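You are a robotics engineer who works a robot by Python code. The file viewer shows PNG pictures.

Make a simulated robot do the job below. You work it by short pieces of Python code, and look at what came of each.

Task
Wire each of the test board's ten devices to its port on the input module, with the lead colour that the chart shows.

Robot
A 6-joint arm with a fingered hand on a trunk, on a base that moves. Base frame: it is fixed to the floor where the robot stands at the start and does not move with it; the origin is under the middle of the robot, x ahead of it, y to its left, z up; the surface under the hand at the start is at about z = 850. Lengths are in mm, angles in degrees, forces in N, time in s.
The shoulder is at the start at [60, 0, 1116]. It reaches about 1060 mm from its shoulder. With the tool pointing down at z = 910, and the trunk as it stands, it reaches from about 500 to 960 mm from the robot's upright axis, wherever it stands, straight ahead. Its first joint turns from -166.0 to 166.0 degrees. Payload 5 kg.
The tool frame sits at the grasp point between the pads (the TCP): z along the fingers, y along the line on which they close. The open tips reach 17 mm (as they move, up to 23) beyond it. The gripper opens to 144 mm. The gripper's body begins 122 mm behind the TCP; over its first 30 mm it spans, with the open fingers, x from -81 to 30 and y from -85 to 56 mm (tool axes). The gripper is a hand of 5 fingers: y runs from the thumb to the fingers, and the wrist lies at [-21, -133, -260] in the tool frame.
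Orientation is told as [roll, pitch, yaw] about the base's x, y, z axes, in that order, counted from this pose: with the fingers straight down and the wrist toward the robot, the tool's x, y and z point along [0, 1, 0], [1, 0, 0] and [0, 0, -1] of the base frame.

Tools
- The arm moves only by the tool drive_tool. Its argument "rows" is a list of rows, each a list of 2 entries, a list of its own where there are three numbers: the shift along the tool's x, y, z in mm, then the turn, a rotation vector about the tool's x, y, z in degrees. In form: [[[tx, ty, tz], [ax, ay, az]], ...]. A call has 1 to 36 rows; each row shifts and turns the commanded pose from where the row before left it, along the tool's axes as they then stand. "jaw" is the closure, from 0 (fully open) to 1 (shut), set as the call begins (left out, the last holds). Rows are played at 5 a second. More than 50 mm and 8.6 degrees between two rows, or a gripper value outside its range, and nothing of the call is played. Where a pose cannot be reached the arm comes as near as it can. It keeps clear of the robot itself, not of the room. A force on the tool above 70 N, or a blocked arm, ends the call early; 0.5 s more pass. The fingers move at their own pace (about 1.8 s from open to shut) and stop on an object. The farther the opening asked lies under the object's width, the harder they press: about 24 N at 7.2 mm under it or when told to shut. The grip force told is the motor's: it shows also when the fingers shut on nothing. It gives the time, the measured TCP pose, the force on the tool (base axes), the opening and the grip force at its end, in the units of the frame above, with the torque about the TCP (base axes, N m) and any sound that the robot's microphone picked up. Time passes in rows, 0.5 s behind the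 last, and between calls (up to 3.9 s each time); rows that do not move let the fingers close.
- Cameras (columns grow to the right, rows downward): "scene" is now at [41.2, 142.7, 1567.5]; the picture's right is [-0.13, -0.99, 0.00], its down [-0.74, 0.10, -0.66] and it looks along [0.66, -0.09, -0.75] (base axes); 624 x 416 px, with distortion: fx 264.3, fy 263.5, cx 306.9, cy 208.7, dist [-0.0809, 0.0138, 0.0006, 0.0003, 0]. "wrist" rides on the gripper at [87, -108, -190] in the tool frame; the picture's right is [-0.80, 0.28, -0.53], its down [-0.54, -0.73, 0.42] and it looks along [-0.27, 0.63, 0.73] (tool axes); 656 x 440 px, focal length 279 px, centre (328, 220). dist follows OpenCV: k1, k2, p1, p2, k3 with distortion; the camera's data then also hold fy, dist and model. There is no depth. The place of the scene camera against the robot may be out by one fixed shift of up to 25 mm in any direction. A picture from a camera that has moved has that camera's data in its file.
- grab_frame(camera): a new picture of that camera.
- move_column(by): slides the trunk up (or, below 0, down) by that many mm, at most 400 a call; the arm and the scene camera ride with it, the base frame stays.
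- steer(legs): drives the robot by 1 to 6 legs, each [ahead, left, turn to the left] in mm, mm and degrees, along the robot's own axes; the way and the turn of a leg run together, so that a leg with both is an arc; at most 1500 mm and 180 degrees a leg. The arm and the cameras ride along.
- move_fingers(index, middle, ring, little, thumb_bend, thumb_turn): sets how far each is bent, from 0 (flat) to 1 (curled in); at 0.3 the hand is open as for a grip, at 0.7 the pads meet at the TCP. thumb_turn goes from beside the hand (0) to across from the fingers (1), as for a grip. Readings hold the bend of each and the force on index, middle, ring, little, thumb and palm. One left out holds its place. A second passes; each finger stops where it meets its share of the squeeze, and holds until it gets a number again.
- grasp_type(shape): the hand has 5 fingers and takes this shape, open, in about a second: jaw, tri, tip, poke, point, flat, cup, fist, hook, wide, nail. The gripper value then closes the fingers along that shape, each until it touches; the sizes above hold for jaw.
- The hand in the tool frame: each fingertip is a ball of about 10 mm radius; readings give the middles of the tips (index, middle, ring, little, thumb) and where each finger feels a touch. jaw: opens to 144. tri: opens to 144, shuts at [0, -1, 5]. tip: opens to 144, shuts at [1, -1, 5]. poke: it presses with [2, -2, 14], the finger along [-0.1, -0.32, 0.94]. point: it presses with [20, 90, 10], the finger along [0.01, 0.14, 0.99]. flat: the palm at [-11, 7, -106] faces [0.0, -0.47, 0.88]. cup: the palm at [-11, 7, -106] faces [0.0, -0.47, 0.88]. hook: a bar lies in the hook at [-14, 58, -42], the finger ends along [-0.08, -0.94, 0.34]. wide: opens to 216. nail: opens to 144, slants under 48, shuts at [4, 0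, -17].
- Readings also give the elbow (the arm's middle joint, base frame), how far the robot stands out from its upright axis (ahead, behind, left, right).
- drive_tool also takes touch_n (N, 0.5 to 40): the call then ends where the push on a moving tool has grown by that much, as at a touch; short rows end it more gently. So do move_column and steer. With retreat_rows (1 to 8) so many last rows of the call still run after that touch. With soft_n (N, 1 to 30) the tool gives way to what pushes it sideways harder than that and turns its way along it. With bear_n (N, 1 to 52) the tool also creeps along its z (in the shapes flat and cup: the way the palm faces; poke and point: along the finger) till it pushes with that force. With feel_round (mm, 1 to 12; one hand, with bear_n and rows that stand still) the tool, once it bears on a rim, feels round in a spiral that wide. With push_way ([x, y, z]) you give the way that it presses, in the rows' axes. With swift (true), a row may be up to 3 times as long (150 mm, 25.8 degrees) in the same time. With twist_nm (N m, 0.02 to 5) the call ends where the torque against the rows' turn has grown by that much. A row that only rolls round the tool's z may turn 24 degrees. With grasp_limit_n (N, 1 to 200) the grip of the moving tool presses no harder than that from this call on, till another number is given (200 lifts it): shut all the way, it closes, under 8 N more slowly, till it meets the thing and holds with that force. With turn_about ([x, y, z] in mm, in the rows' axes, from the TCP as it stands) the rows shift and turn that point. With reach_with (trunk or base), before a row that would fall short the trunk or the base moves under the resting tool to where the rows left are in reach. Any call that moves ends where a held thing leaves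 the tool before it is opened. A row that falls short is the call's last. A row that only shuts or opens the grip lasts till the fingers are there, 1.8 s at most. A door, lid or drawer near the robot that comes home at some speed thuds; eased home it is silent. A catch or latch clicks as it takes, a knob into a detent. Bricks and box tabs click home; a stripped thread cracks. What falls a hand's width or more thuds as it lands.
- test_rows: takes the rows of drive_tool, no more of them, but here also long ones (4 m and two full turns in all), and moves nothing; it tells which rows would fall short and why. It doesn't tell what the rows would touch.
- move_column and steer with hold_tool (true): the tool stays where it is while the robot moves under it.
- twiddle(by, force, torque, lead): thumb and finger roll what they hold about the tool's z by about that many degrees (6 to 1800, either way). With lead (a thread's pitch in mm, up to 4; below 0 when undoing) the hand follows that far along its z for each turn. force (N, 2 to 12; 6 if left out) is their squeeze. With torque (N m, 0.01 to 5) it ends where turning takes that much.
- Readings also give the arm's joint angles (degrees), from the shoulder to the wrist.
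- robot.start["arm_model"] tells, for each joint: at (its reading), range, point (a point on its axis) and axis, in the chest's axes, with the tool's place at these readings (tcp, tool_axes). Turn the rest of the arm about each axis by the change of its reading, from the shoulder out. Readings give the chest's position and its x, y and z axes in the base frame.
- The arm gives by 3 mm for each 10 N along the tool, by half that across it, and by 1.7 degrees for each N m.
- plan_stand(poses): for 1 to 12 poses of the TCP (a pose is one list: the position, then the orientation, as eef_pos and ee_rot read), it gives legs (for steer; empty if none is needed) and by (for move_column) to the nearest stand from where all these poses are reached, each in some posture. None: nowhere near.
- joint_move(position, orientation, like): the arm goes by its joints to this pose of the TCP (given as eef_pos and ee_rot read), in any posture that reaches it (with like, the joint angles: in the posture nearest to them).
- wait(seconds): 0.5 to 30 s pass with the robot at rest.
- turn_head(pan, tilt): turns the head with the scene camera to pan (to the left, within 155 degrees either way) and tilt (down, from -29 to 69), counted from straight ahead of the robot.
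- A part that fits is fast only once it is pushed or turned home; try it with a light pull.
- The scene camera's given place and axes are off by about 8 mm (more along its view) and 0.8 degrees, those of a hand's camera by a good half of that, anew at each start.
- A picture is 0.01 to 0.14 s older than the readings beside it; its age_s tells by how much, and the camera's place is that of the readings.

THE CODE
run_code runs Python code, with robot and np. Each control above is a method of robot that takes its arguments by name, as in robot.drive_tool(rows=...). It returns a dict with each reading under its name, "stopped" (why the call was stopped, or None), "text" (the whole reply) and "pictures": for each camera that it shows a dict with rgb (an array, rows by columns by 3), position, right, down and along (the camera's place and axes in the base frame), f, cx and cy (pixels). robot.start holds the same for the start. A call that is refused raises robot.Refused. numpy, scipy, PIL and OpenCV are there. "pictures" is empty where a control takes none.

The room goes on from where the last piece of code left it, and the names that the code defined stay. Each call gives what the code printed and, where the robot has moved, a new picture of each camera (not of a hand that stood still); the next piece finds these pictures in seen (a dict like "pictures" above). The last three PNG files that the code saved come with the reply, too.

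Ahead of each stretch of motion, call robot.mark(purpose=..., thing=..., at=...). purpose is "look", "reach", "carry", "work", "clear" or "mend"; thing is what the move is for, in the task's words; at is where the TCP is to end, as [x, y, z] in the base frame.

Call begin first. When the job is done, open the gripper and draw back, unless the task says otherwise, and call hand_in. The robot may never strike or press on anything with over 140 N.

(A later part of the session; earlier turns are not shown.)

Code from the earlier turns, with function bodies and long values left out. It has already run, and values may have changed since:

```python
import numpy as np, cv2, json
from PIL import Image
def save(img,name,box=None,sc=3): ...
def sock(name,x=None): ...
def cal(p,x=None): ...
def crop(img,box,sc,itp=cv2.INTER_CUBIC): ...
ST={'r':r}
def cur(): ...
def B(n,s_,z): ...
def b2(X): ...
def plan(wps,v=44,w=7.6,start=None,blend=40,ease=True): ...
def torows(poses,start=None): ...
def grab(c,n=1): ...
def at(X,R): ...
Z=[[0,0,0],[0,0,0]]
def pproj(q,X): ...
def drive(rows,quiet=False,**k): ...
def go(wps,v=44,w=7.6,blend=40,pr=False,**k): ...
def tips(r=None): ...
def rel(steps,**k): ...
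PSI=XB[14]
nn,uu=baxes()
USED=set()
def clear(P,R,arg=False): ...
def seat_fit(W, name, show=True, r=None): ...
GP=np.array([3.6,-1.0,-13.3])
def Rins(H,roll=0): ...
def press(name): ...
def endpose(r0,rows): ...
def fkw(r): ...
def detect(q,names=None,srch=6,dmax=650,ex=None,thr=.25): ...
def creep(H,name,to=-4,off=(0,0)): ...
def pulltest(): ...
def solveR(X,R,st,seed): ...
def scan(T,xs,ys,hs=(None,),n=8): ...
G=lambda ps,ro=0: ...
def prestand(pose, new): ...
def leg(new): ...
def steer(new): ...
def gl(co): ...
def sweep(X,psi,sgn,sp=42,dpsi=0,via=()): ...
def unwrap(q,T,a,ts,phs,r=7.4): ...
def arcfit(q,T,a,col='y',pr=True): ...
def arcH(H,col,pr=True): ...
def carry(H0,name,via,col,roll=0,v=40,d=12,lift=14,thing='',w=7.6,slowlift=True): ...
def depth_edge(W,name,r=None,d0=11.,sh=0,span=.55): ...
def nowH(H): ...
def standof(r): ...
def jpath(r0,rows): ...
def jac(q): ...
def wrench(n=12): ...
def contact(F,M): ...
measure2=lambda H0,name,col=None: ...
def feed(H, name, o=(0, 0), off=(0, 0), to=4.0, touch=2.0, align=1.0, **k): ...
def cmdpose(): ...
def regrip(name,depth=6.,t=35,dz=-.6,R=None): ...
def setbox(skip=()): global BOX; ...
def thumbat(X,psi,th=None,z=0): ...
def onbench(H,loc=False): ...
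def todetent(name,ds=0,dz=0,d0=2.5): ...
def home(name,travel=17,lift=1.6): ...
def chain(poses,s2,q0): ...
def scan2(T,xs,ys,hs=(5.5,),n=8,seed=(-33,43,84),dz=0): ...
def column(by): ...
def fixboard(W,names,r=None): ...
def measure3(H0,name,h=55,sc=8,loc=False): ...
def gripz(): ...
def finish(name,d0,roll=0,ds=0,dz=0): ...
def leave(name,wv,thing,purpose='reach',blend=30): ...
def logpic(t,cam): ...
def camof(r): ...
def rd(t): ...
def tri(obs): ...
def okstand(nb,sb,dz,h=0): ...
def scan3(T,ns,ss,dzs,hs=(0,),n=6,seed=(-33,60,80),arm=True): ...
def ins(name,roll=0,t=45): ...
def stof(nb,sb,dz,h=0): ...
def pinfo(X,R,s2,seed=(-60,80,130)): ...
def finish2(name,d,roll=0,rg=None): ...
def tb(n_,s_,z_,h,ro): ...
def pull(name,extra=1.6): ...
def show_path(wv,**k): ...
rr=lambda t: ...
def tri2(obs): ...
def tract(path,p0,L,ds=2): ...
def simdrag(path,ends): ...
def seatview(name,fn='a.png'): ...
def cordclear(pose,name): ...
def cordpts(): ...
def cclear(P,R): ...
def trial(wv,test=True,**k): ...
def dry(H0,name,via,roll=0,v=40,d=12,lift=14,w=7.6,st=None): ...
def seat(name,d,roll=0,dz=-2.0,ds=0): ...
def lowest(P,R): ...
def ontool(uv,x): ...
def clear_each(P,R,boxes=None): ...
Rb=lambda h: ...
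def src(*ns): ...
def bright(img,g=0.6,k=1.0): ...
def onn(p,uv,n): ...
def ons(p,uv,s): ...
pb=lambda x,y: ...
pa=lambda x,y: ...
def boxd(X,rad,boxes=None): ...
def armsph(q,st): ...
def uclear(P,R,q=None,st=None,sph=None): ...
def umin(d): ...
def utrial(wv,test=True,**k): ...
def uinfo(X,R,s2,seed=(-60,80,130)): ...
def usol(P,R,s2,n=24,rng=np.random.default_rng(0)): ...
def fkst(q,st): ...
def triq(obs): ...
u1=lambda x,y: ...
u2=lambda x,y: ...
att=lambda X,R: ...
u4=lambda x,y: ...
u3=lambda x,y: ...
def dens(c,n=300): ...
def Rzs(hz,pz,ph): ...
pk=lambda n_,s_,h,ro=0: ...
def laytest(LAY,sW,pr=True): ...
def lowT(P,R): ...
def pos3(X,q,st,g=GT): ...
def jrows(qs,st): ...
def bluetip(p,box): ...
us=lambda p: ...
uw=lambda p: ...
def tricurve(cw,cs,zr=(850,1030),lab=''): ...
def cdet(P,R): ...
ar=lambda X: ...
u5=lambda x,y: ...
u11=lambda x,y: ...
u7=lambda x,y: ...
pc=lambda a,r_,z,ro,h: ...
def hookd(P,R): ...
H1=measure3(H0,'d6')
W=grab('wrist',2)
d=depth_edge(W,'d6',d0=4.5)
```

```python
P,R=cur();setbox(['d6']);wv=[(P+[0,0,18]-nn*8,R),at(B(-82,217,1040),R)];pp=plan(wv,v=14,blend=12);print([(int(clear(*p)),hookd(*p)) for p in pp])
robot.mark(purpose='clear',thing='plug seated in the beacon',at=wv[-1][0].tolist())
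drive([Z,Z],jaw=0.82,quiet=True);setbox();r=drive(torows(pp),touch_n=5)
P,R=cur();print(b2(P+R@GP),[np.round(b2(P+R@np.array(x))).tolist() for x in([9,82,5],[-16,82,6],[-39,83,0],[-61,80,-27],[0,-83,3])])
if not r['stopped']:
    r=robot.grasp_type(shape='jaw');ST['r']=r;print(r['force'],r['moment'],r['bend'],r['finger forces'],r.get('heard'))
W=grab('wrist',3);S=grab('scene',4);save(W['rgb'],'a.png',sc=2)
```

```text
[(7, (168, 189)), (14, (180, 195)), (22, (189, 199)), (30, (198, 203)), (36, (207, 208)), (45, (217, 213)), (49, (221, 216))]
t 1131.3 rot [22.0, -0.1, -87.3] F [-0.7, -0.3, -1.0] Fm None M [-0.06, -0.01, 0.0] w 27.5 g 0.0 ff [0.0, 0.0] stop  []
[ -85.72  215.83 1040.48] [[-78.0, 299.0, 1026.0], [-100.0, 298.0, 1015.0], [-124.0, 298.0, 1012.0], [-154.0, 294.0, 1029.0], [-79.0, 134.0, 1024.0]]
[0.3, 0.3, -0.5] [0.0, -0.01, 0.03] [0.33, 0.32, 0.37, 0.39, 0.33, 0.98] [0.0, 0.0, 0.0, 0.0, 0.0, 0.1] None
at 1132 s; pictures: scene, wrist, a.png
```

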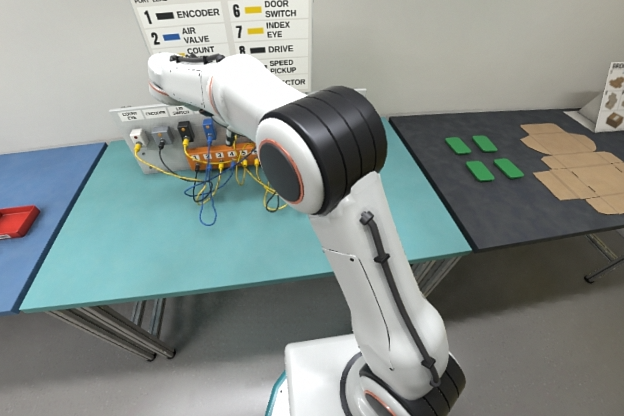

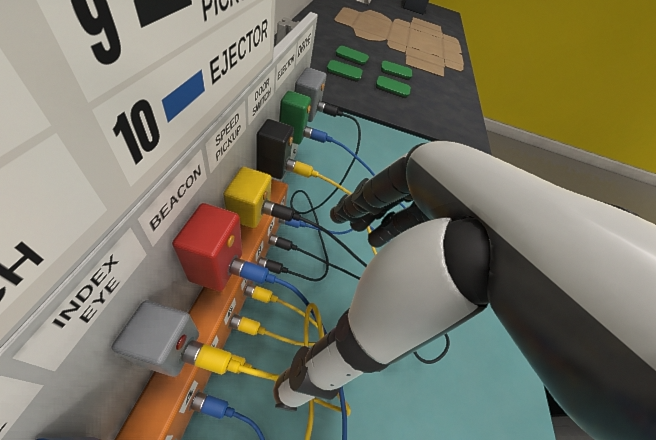

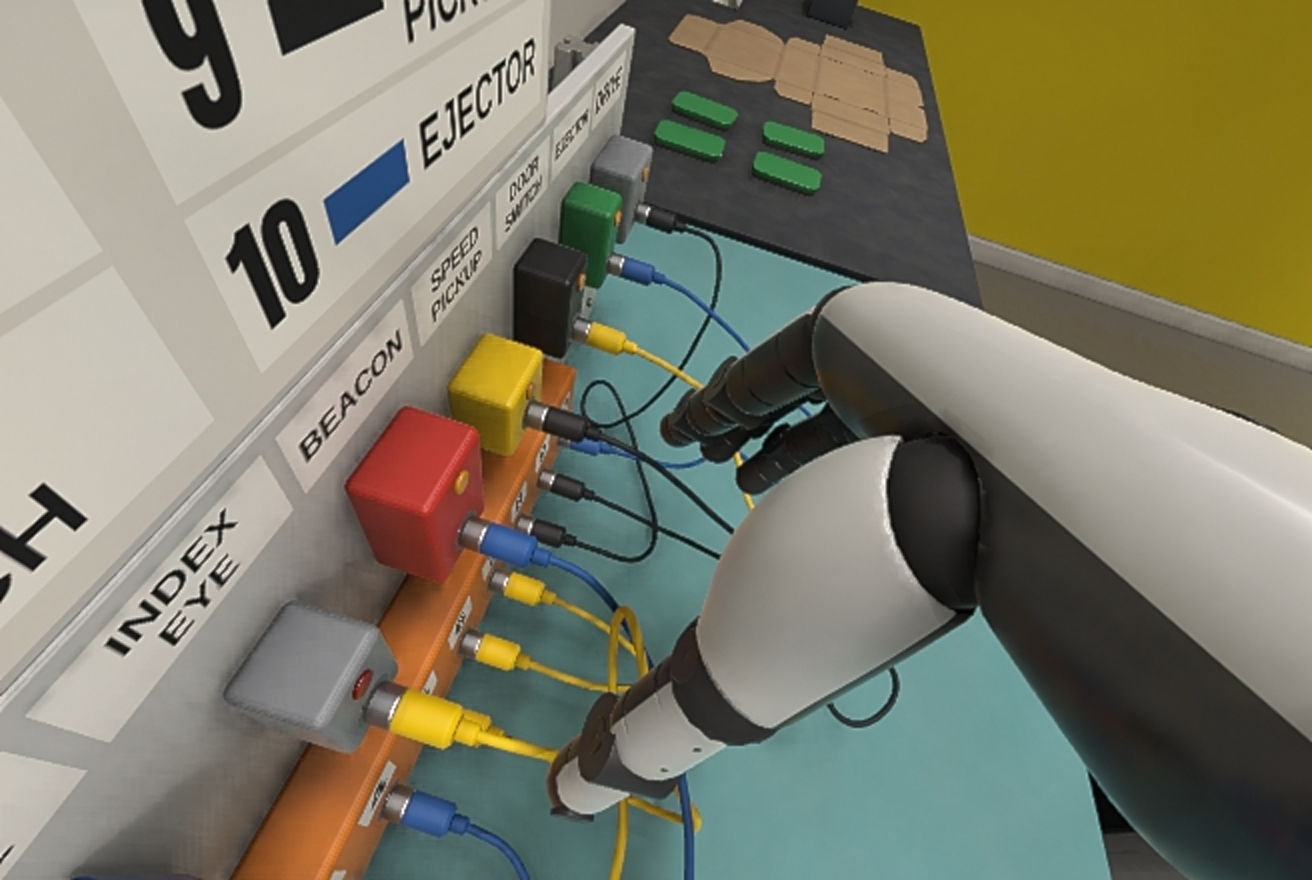

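```python
Wlast=W;rlast=dict(ST['r'])
for nm in('d5','d6','d7','d8','d9','d10','p4','p6','p7','p8','p9'): print(nm,depth_edge(W,nm),end='; ')
P,R=cur();wv=[at(B(-170,240,1085),G(PSI-3,0)),at(B(-280,480,1100),G(PSI-3,0)),at(B(-300,660,1080),G(PSI-3,0))];t=trial(wv,blend=70)
if 'every row' in t['text']:
    robot.mark(purpose='clear',thing='wired test board',at=wv[-1][0].tolist());r=go(wv,blend=70)
S=grab('scene',20);Image.fromarray(crop(S['rgb'],(110,90,380,240),5)).save('a.png');Image.fromarray(crop(S['rgb'],(120,110,250,235),9)).save('b.png');Image.fromarray(crop(S['rgb'],(215,100,370,225),8)).save('c.png')
```

```text
d5 11.2; d6 11.4; d7 11.2; d8 11.1; d9 11.0; d10 11.4; p4 11.0; p6 10.9; p7 11.2; p8 11.4; p9 11.1; n 14 end q [18.0, -19.0, 125.0, -56.0, 59.0, 85.0] max err 0.0 min sv 0.29 max dq 7.4 qmin [-35.0, -21.0, 77.0, -75.0, 59.0, 85.0] qmax [18.0, 26.0, 125.0, -56.0, 106.0, 108.0]
clear [59, 97, 130, 152, 168, 185, 200, 217, 228, 236, 240, 249, 261, 267] 
cord [66, 94, 117, 135, 145, 157, 171, 186, 194, 204, 214, 225, 238, 246] 
dq [3, 6, 6, 6, 6, 5, 5, 4, 5, 6, 7, 7, 7, 3]
every row is in reach

t 1136.3 rot [22.0, 0.2, -87.6] F [-0.8, -0.7, 0.6] Fm None M [-0.01, -0.02, 0.04] w 136.0 g 0.0 ff [0.0, 0.0] stop  []
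at 1146 s; pictures: scene, wrist, a.png, b.png, c.png
```

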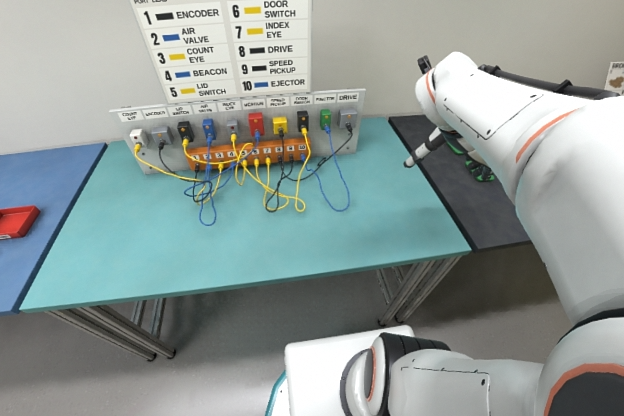

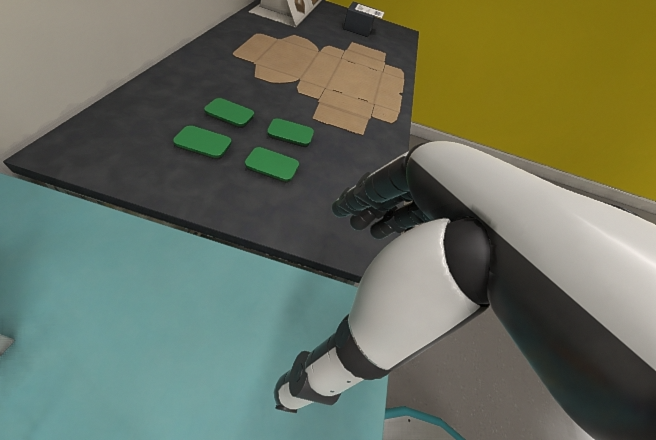

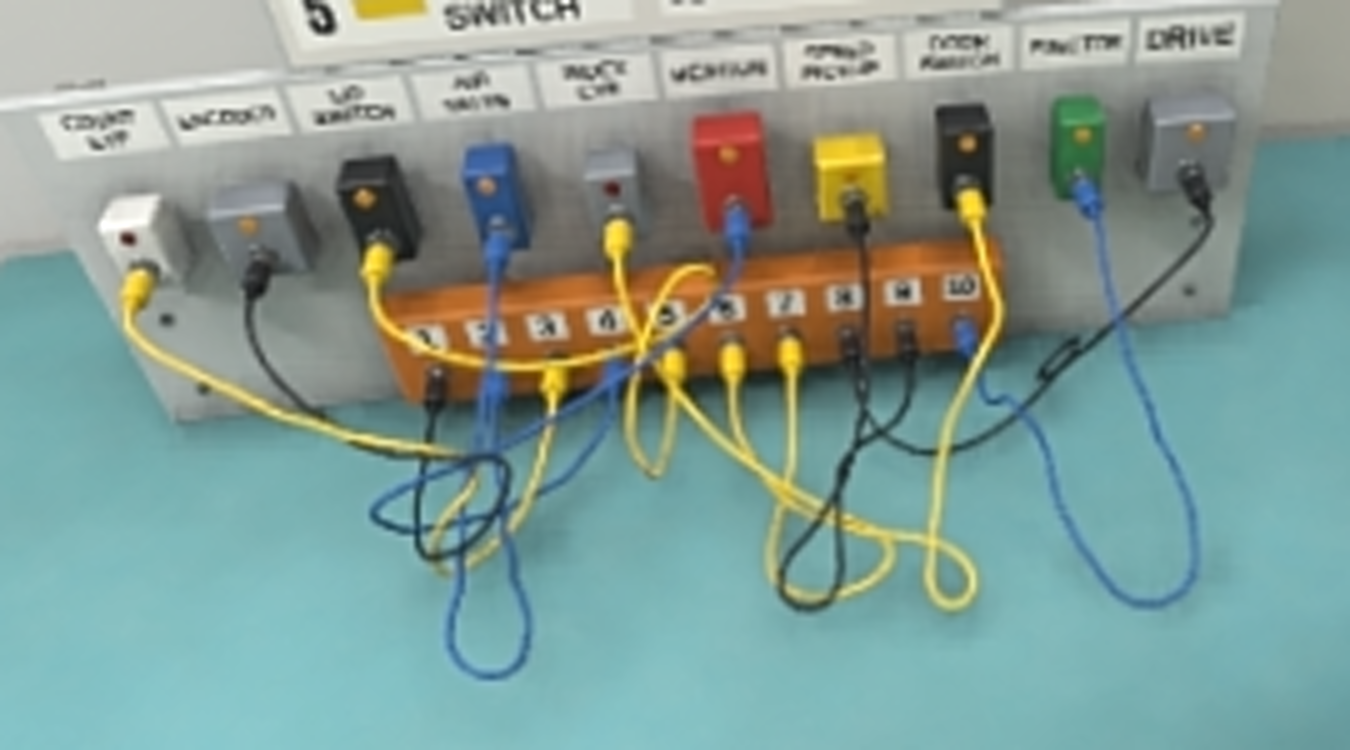

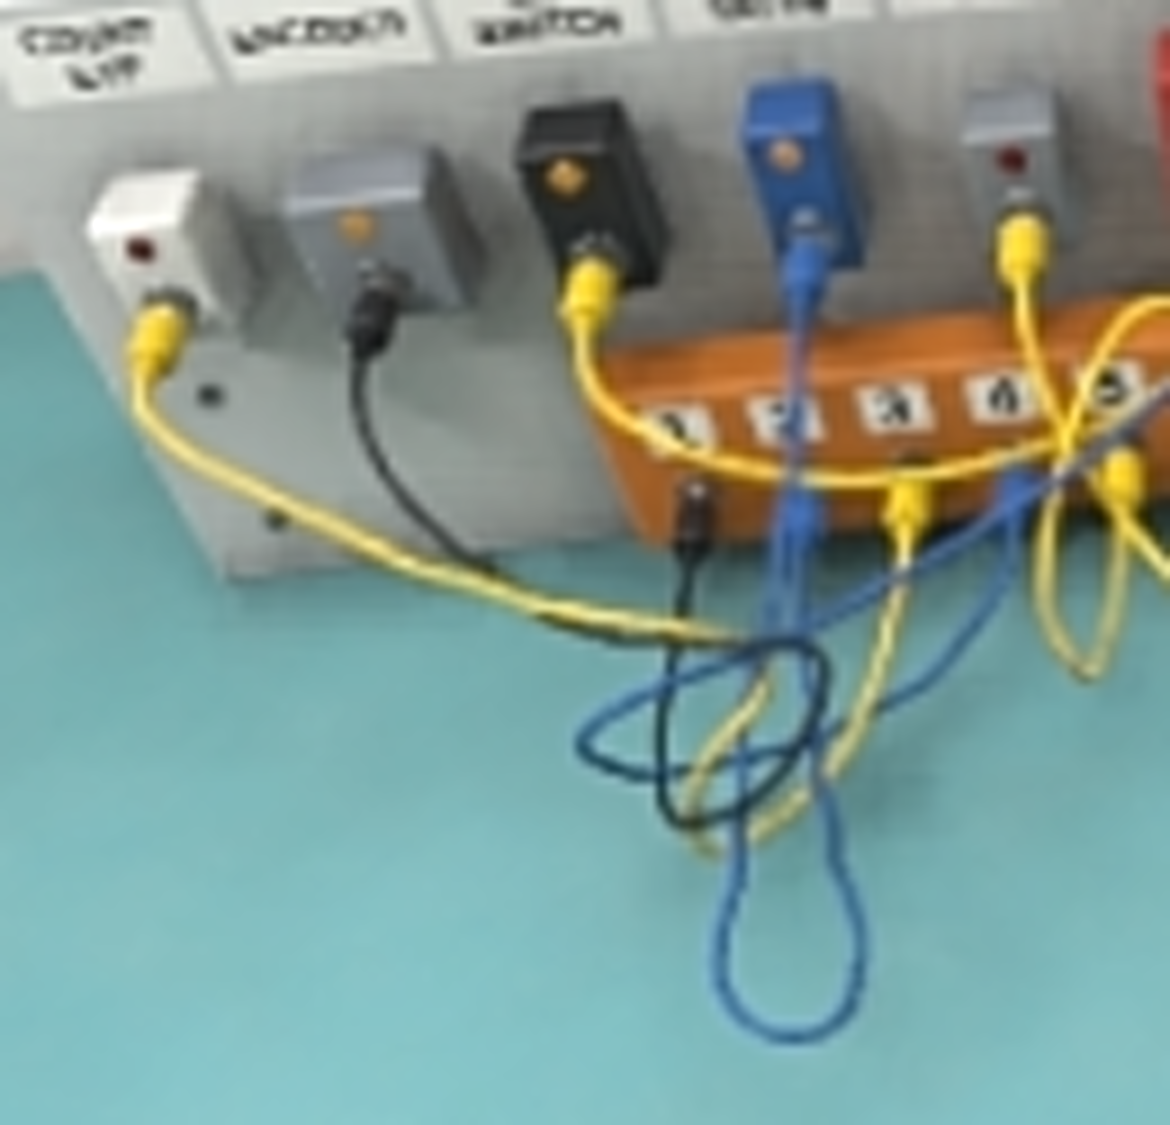

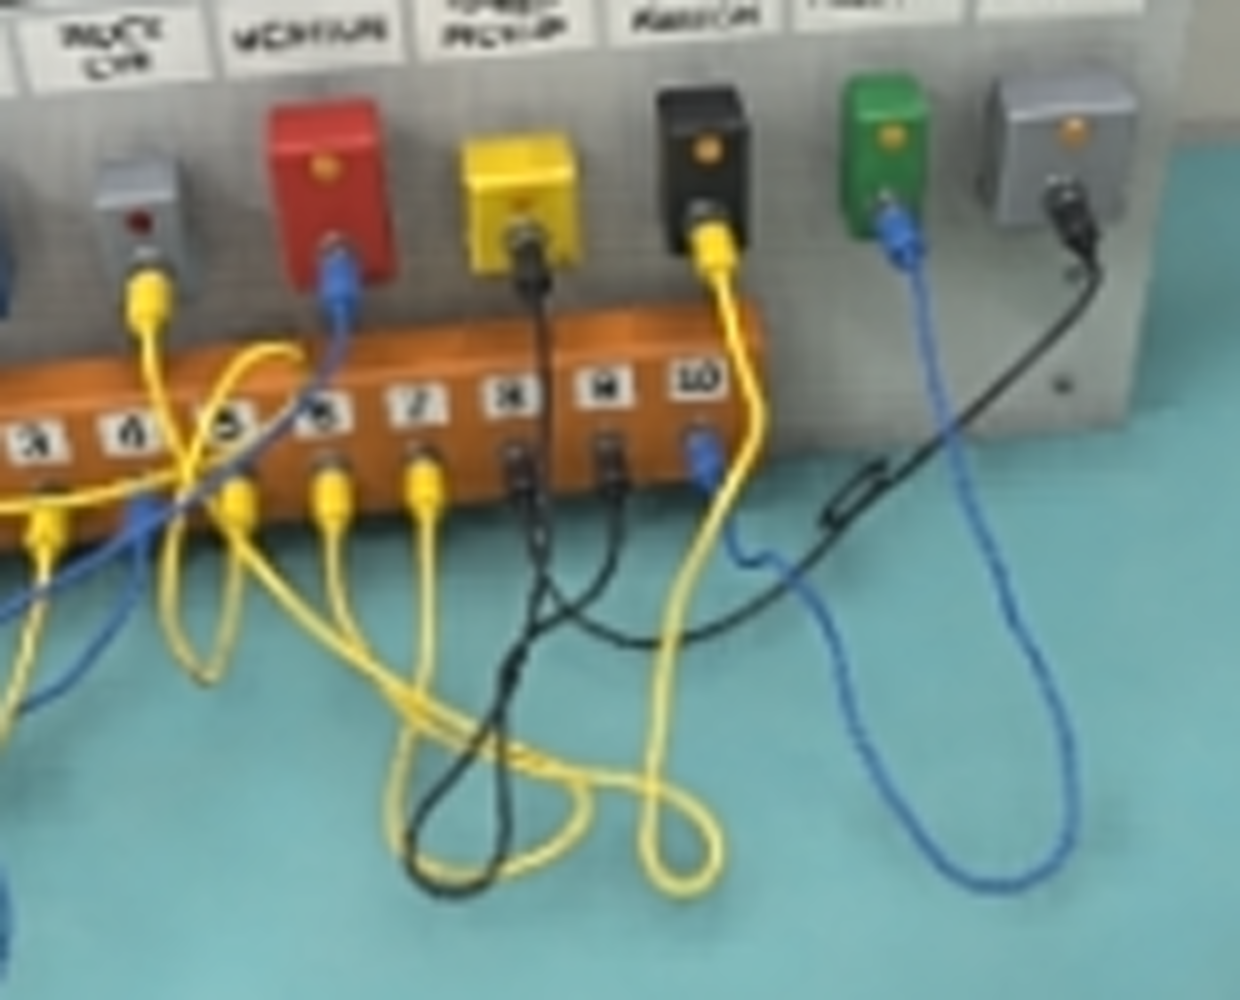

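```python
import numpy as np
from PIL import Image
fr=[]
for i in range(8):
    r=robot.grab_frame(camera='scene')
    p=r['pictures']['scene']
    fr.append(p['rgb'].astype(float))
im=np.mean(fr,0).clip(0,255).astype(np.uint8)
Image.fromarray(im).resize((im.shape[1]*2,im.shape[0]*2),Image.LANCZOS).save('final_scene.png')
r2=robot.grab_frame(camera='wrist')
w=r2['pictures']['wrist']['rgb']
Image.fromarray(w).resize((w.shape[1]*2,w.shape[0]*2),Image.LANCZOS).save('final_wrist.png')
print(r2['text'][:1200])
try:
    P=dict(p); P['rgb']=im
    C=cal(P)
    pts={}
    for nm in ['p%d'%i for i in range(1,11)]+['d%d'%i for i in range(1,11)]:
        pts[nm]=np.array(pproj(C,sock(nm)-nn*32)).ravel()[:2]
    a=np.array(list(pts.values()))
    x0,y0=np.floor(a.min(0)-30).astype(int); x1,y1=np.ceil(a.max(0)+40).astype(int)
    x0=max(x0,0);y0=max(y0,0)
    k=6
    crop=Image.fromarray(im[y0:y1,x0:x1]).resize(((min(x1,im.shape[1])-x0)*k,(min(y1,im.shape[0])-y0)*k),Image.LANCZOS)
    from PIL import ImageDraw
    d=ImageDraw.Draw(crop)
    for nm,q in pts.items():
        u=(q[0]-x0+0.5)*k; v=(q[1]-y0+0.5)*k
        d.ellipse([u-2,v-2,u+2,v+2],fill=(255,0,0))
        d.text((u+4,v-14),nm,fill=(255,0,255))
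    crop.save('final_overlay.png')
    print(crop.size)
except Exception as e:
    print('overlay failed',repr(e))
```

```text
taken
(1710, 672)
at 1152 s; pictures: final_scene.png, final_wrist.png, final_overlay.png
```

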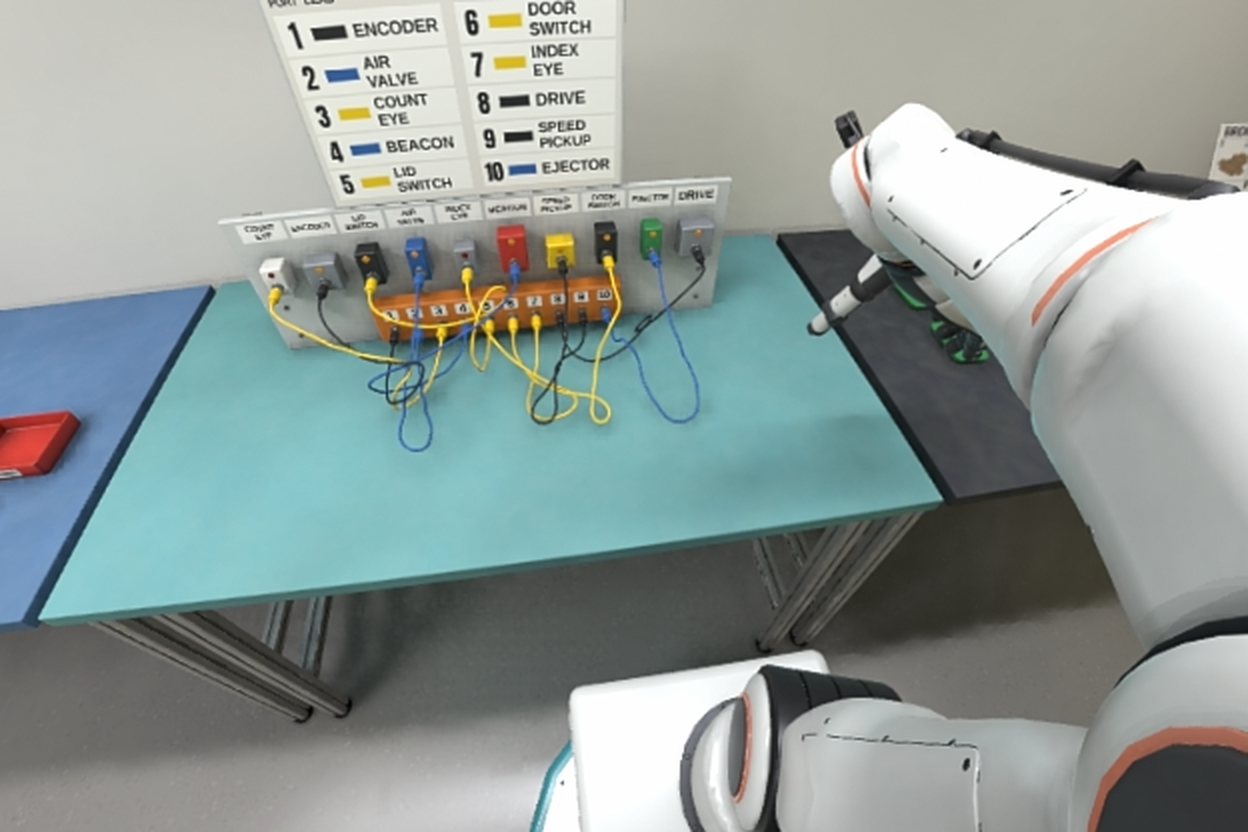

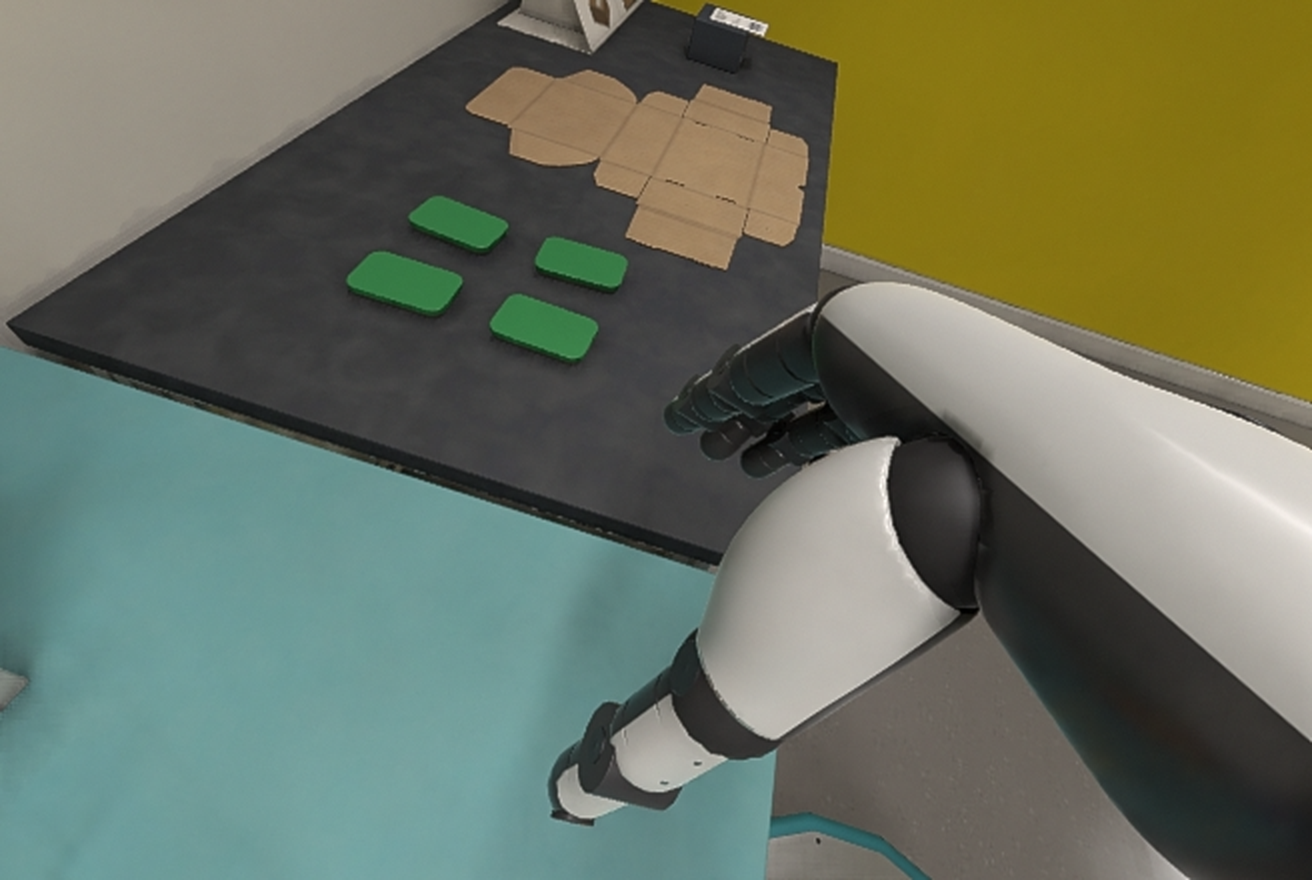

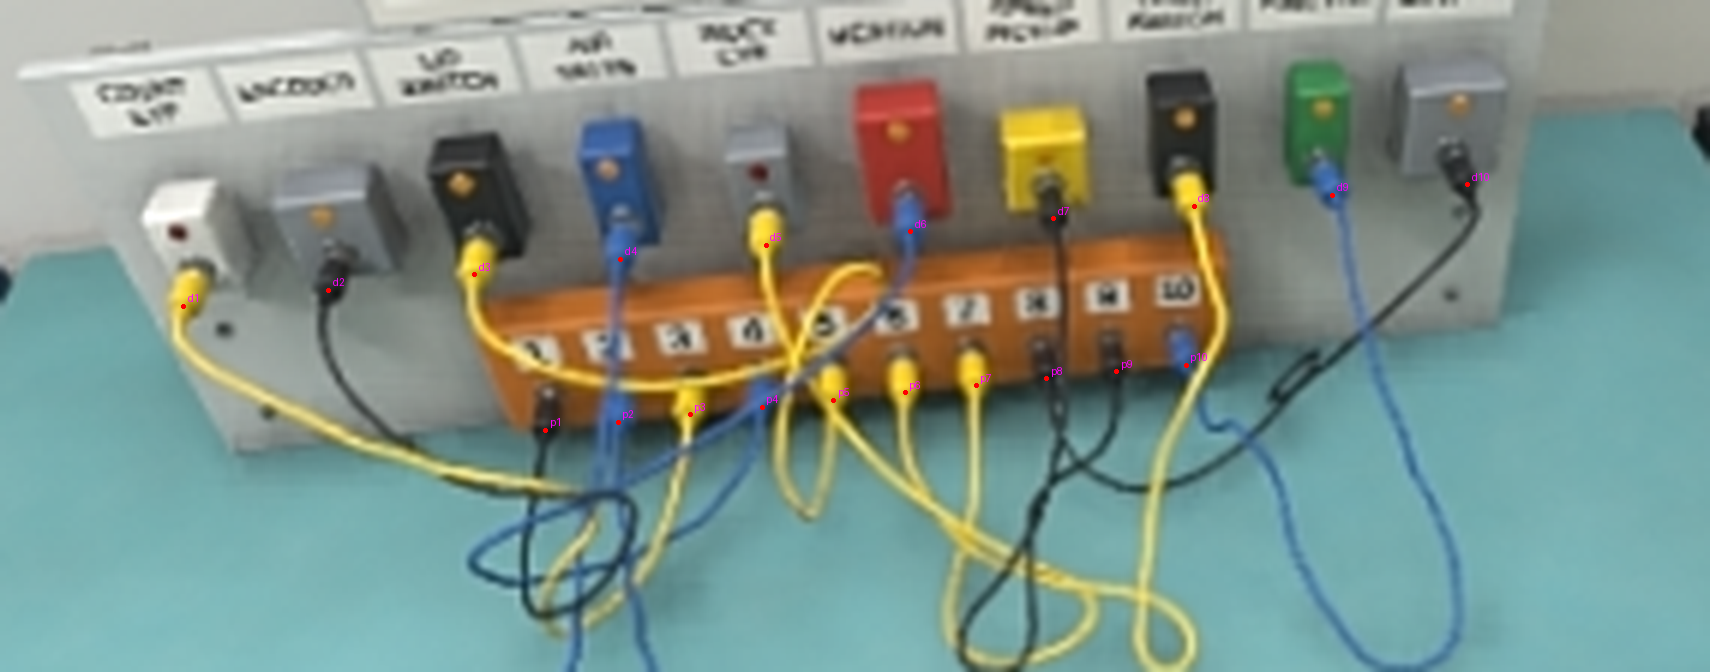

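Request:
hand_in()

```text
Handed in.
```

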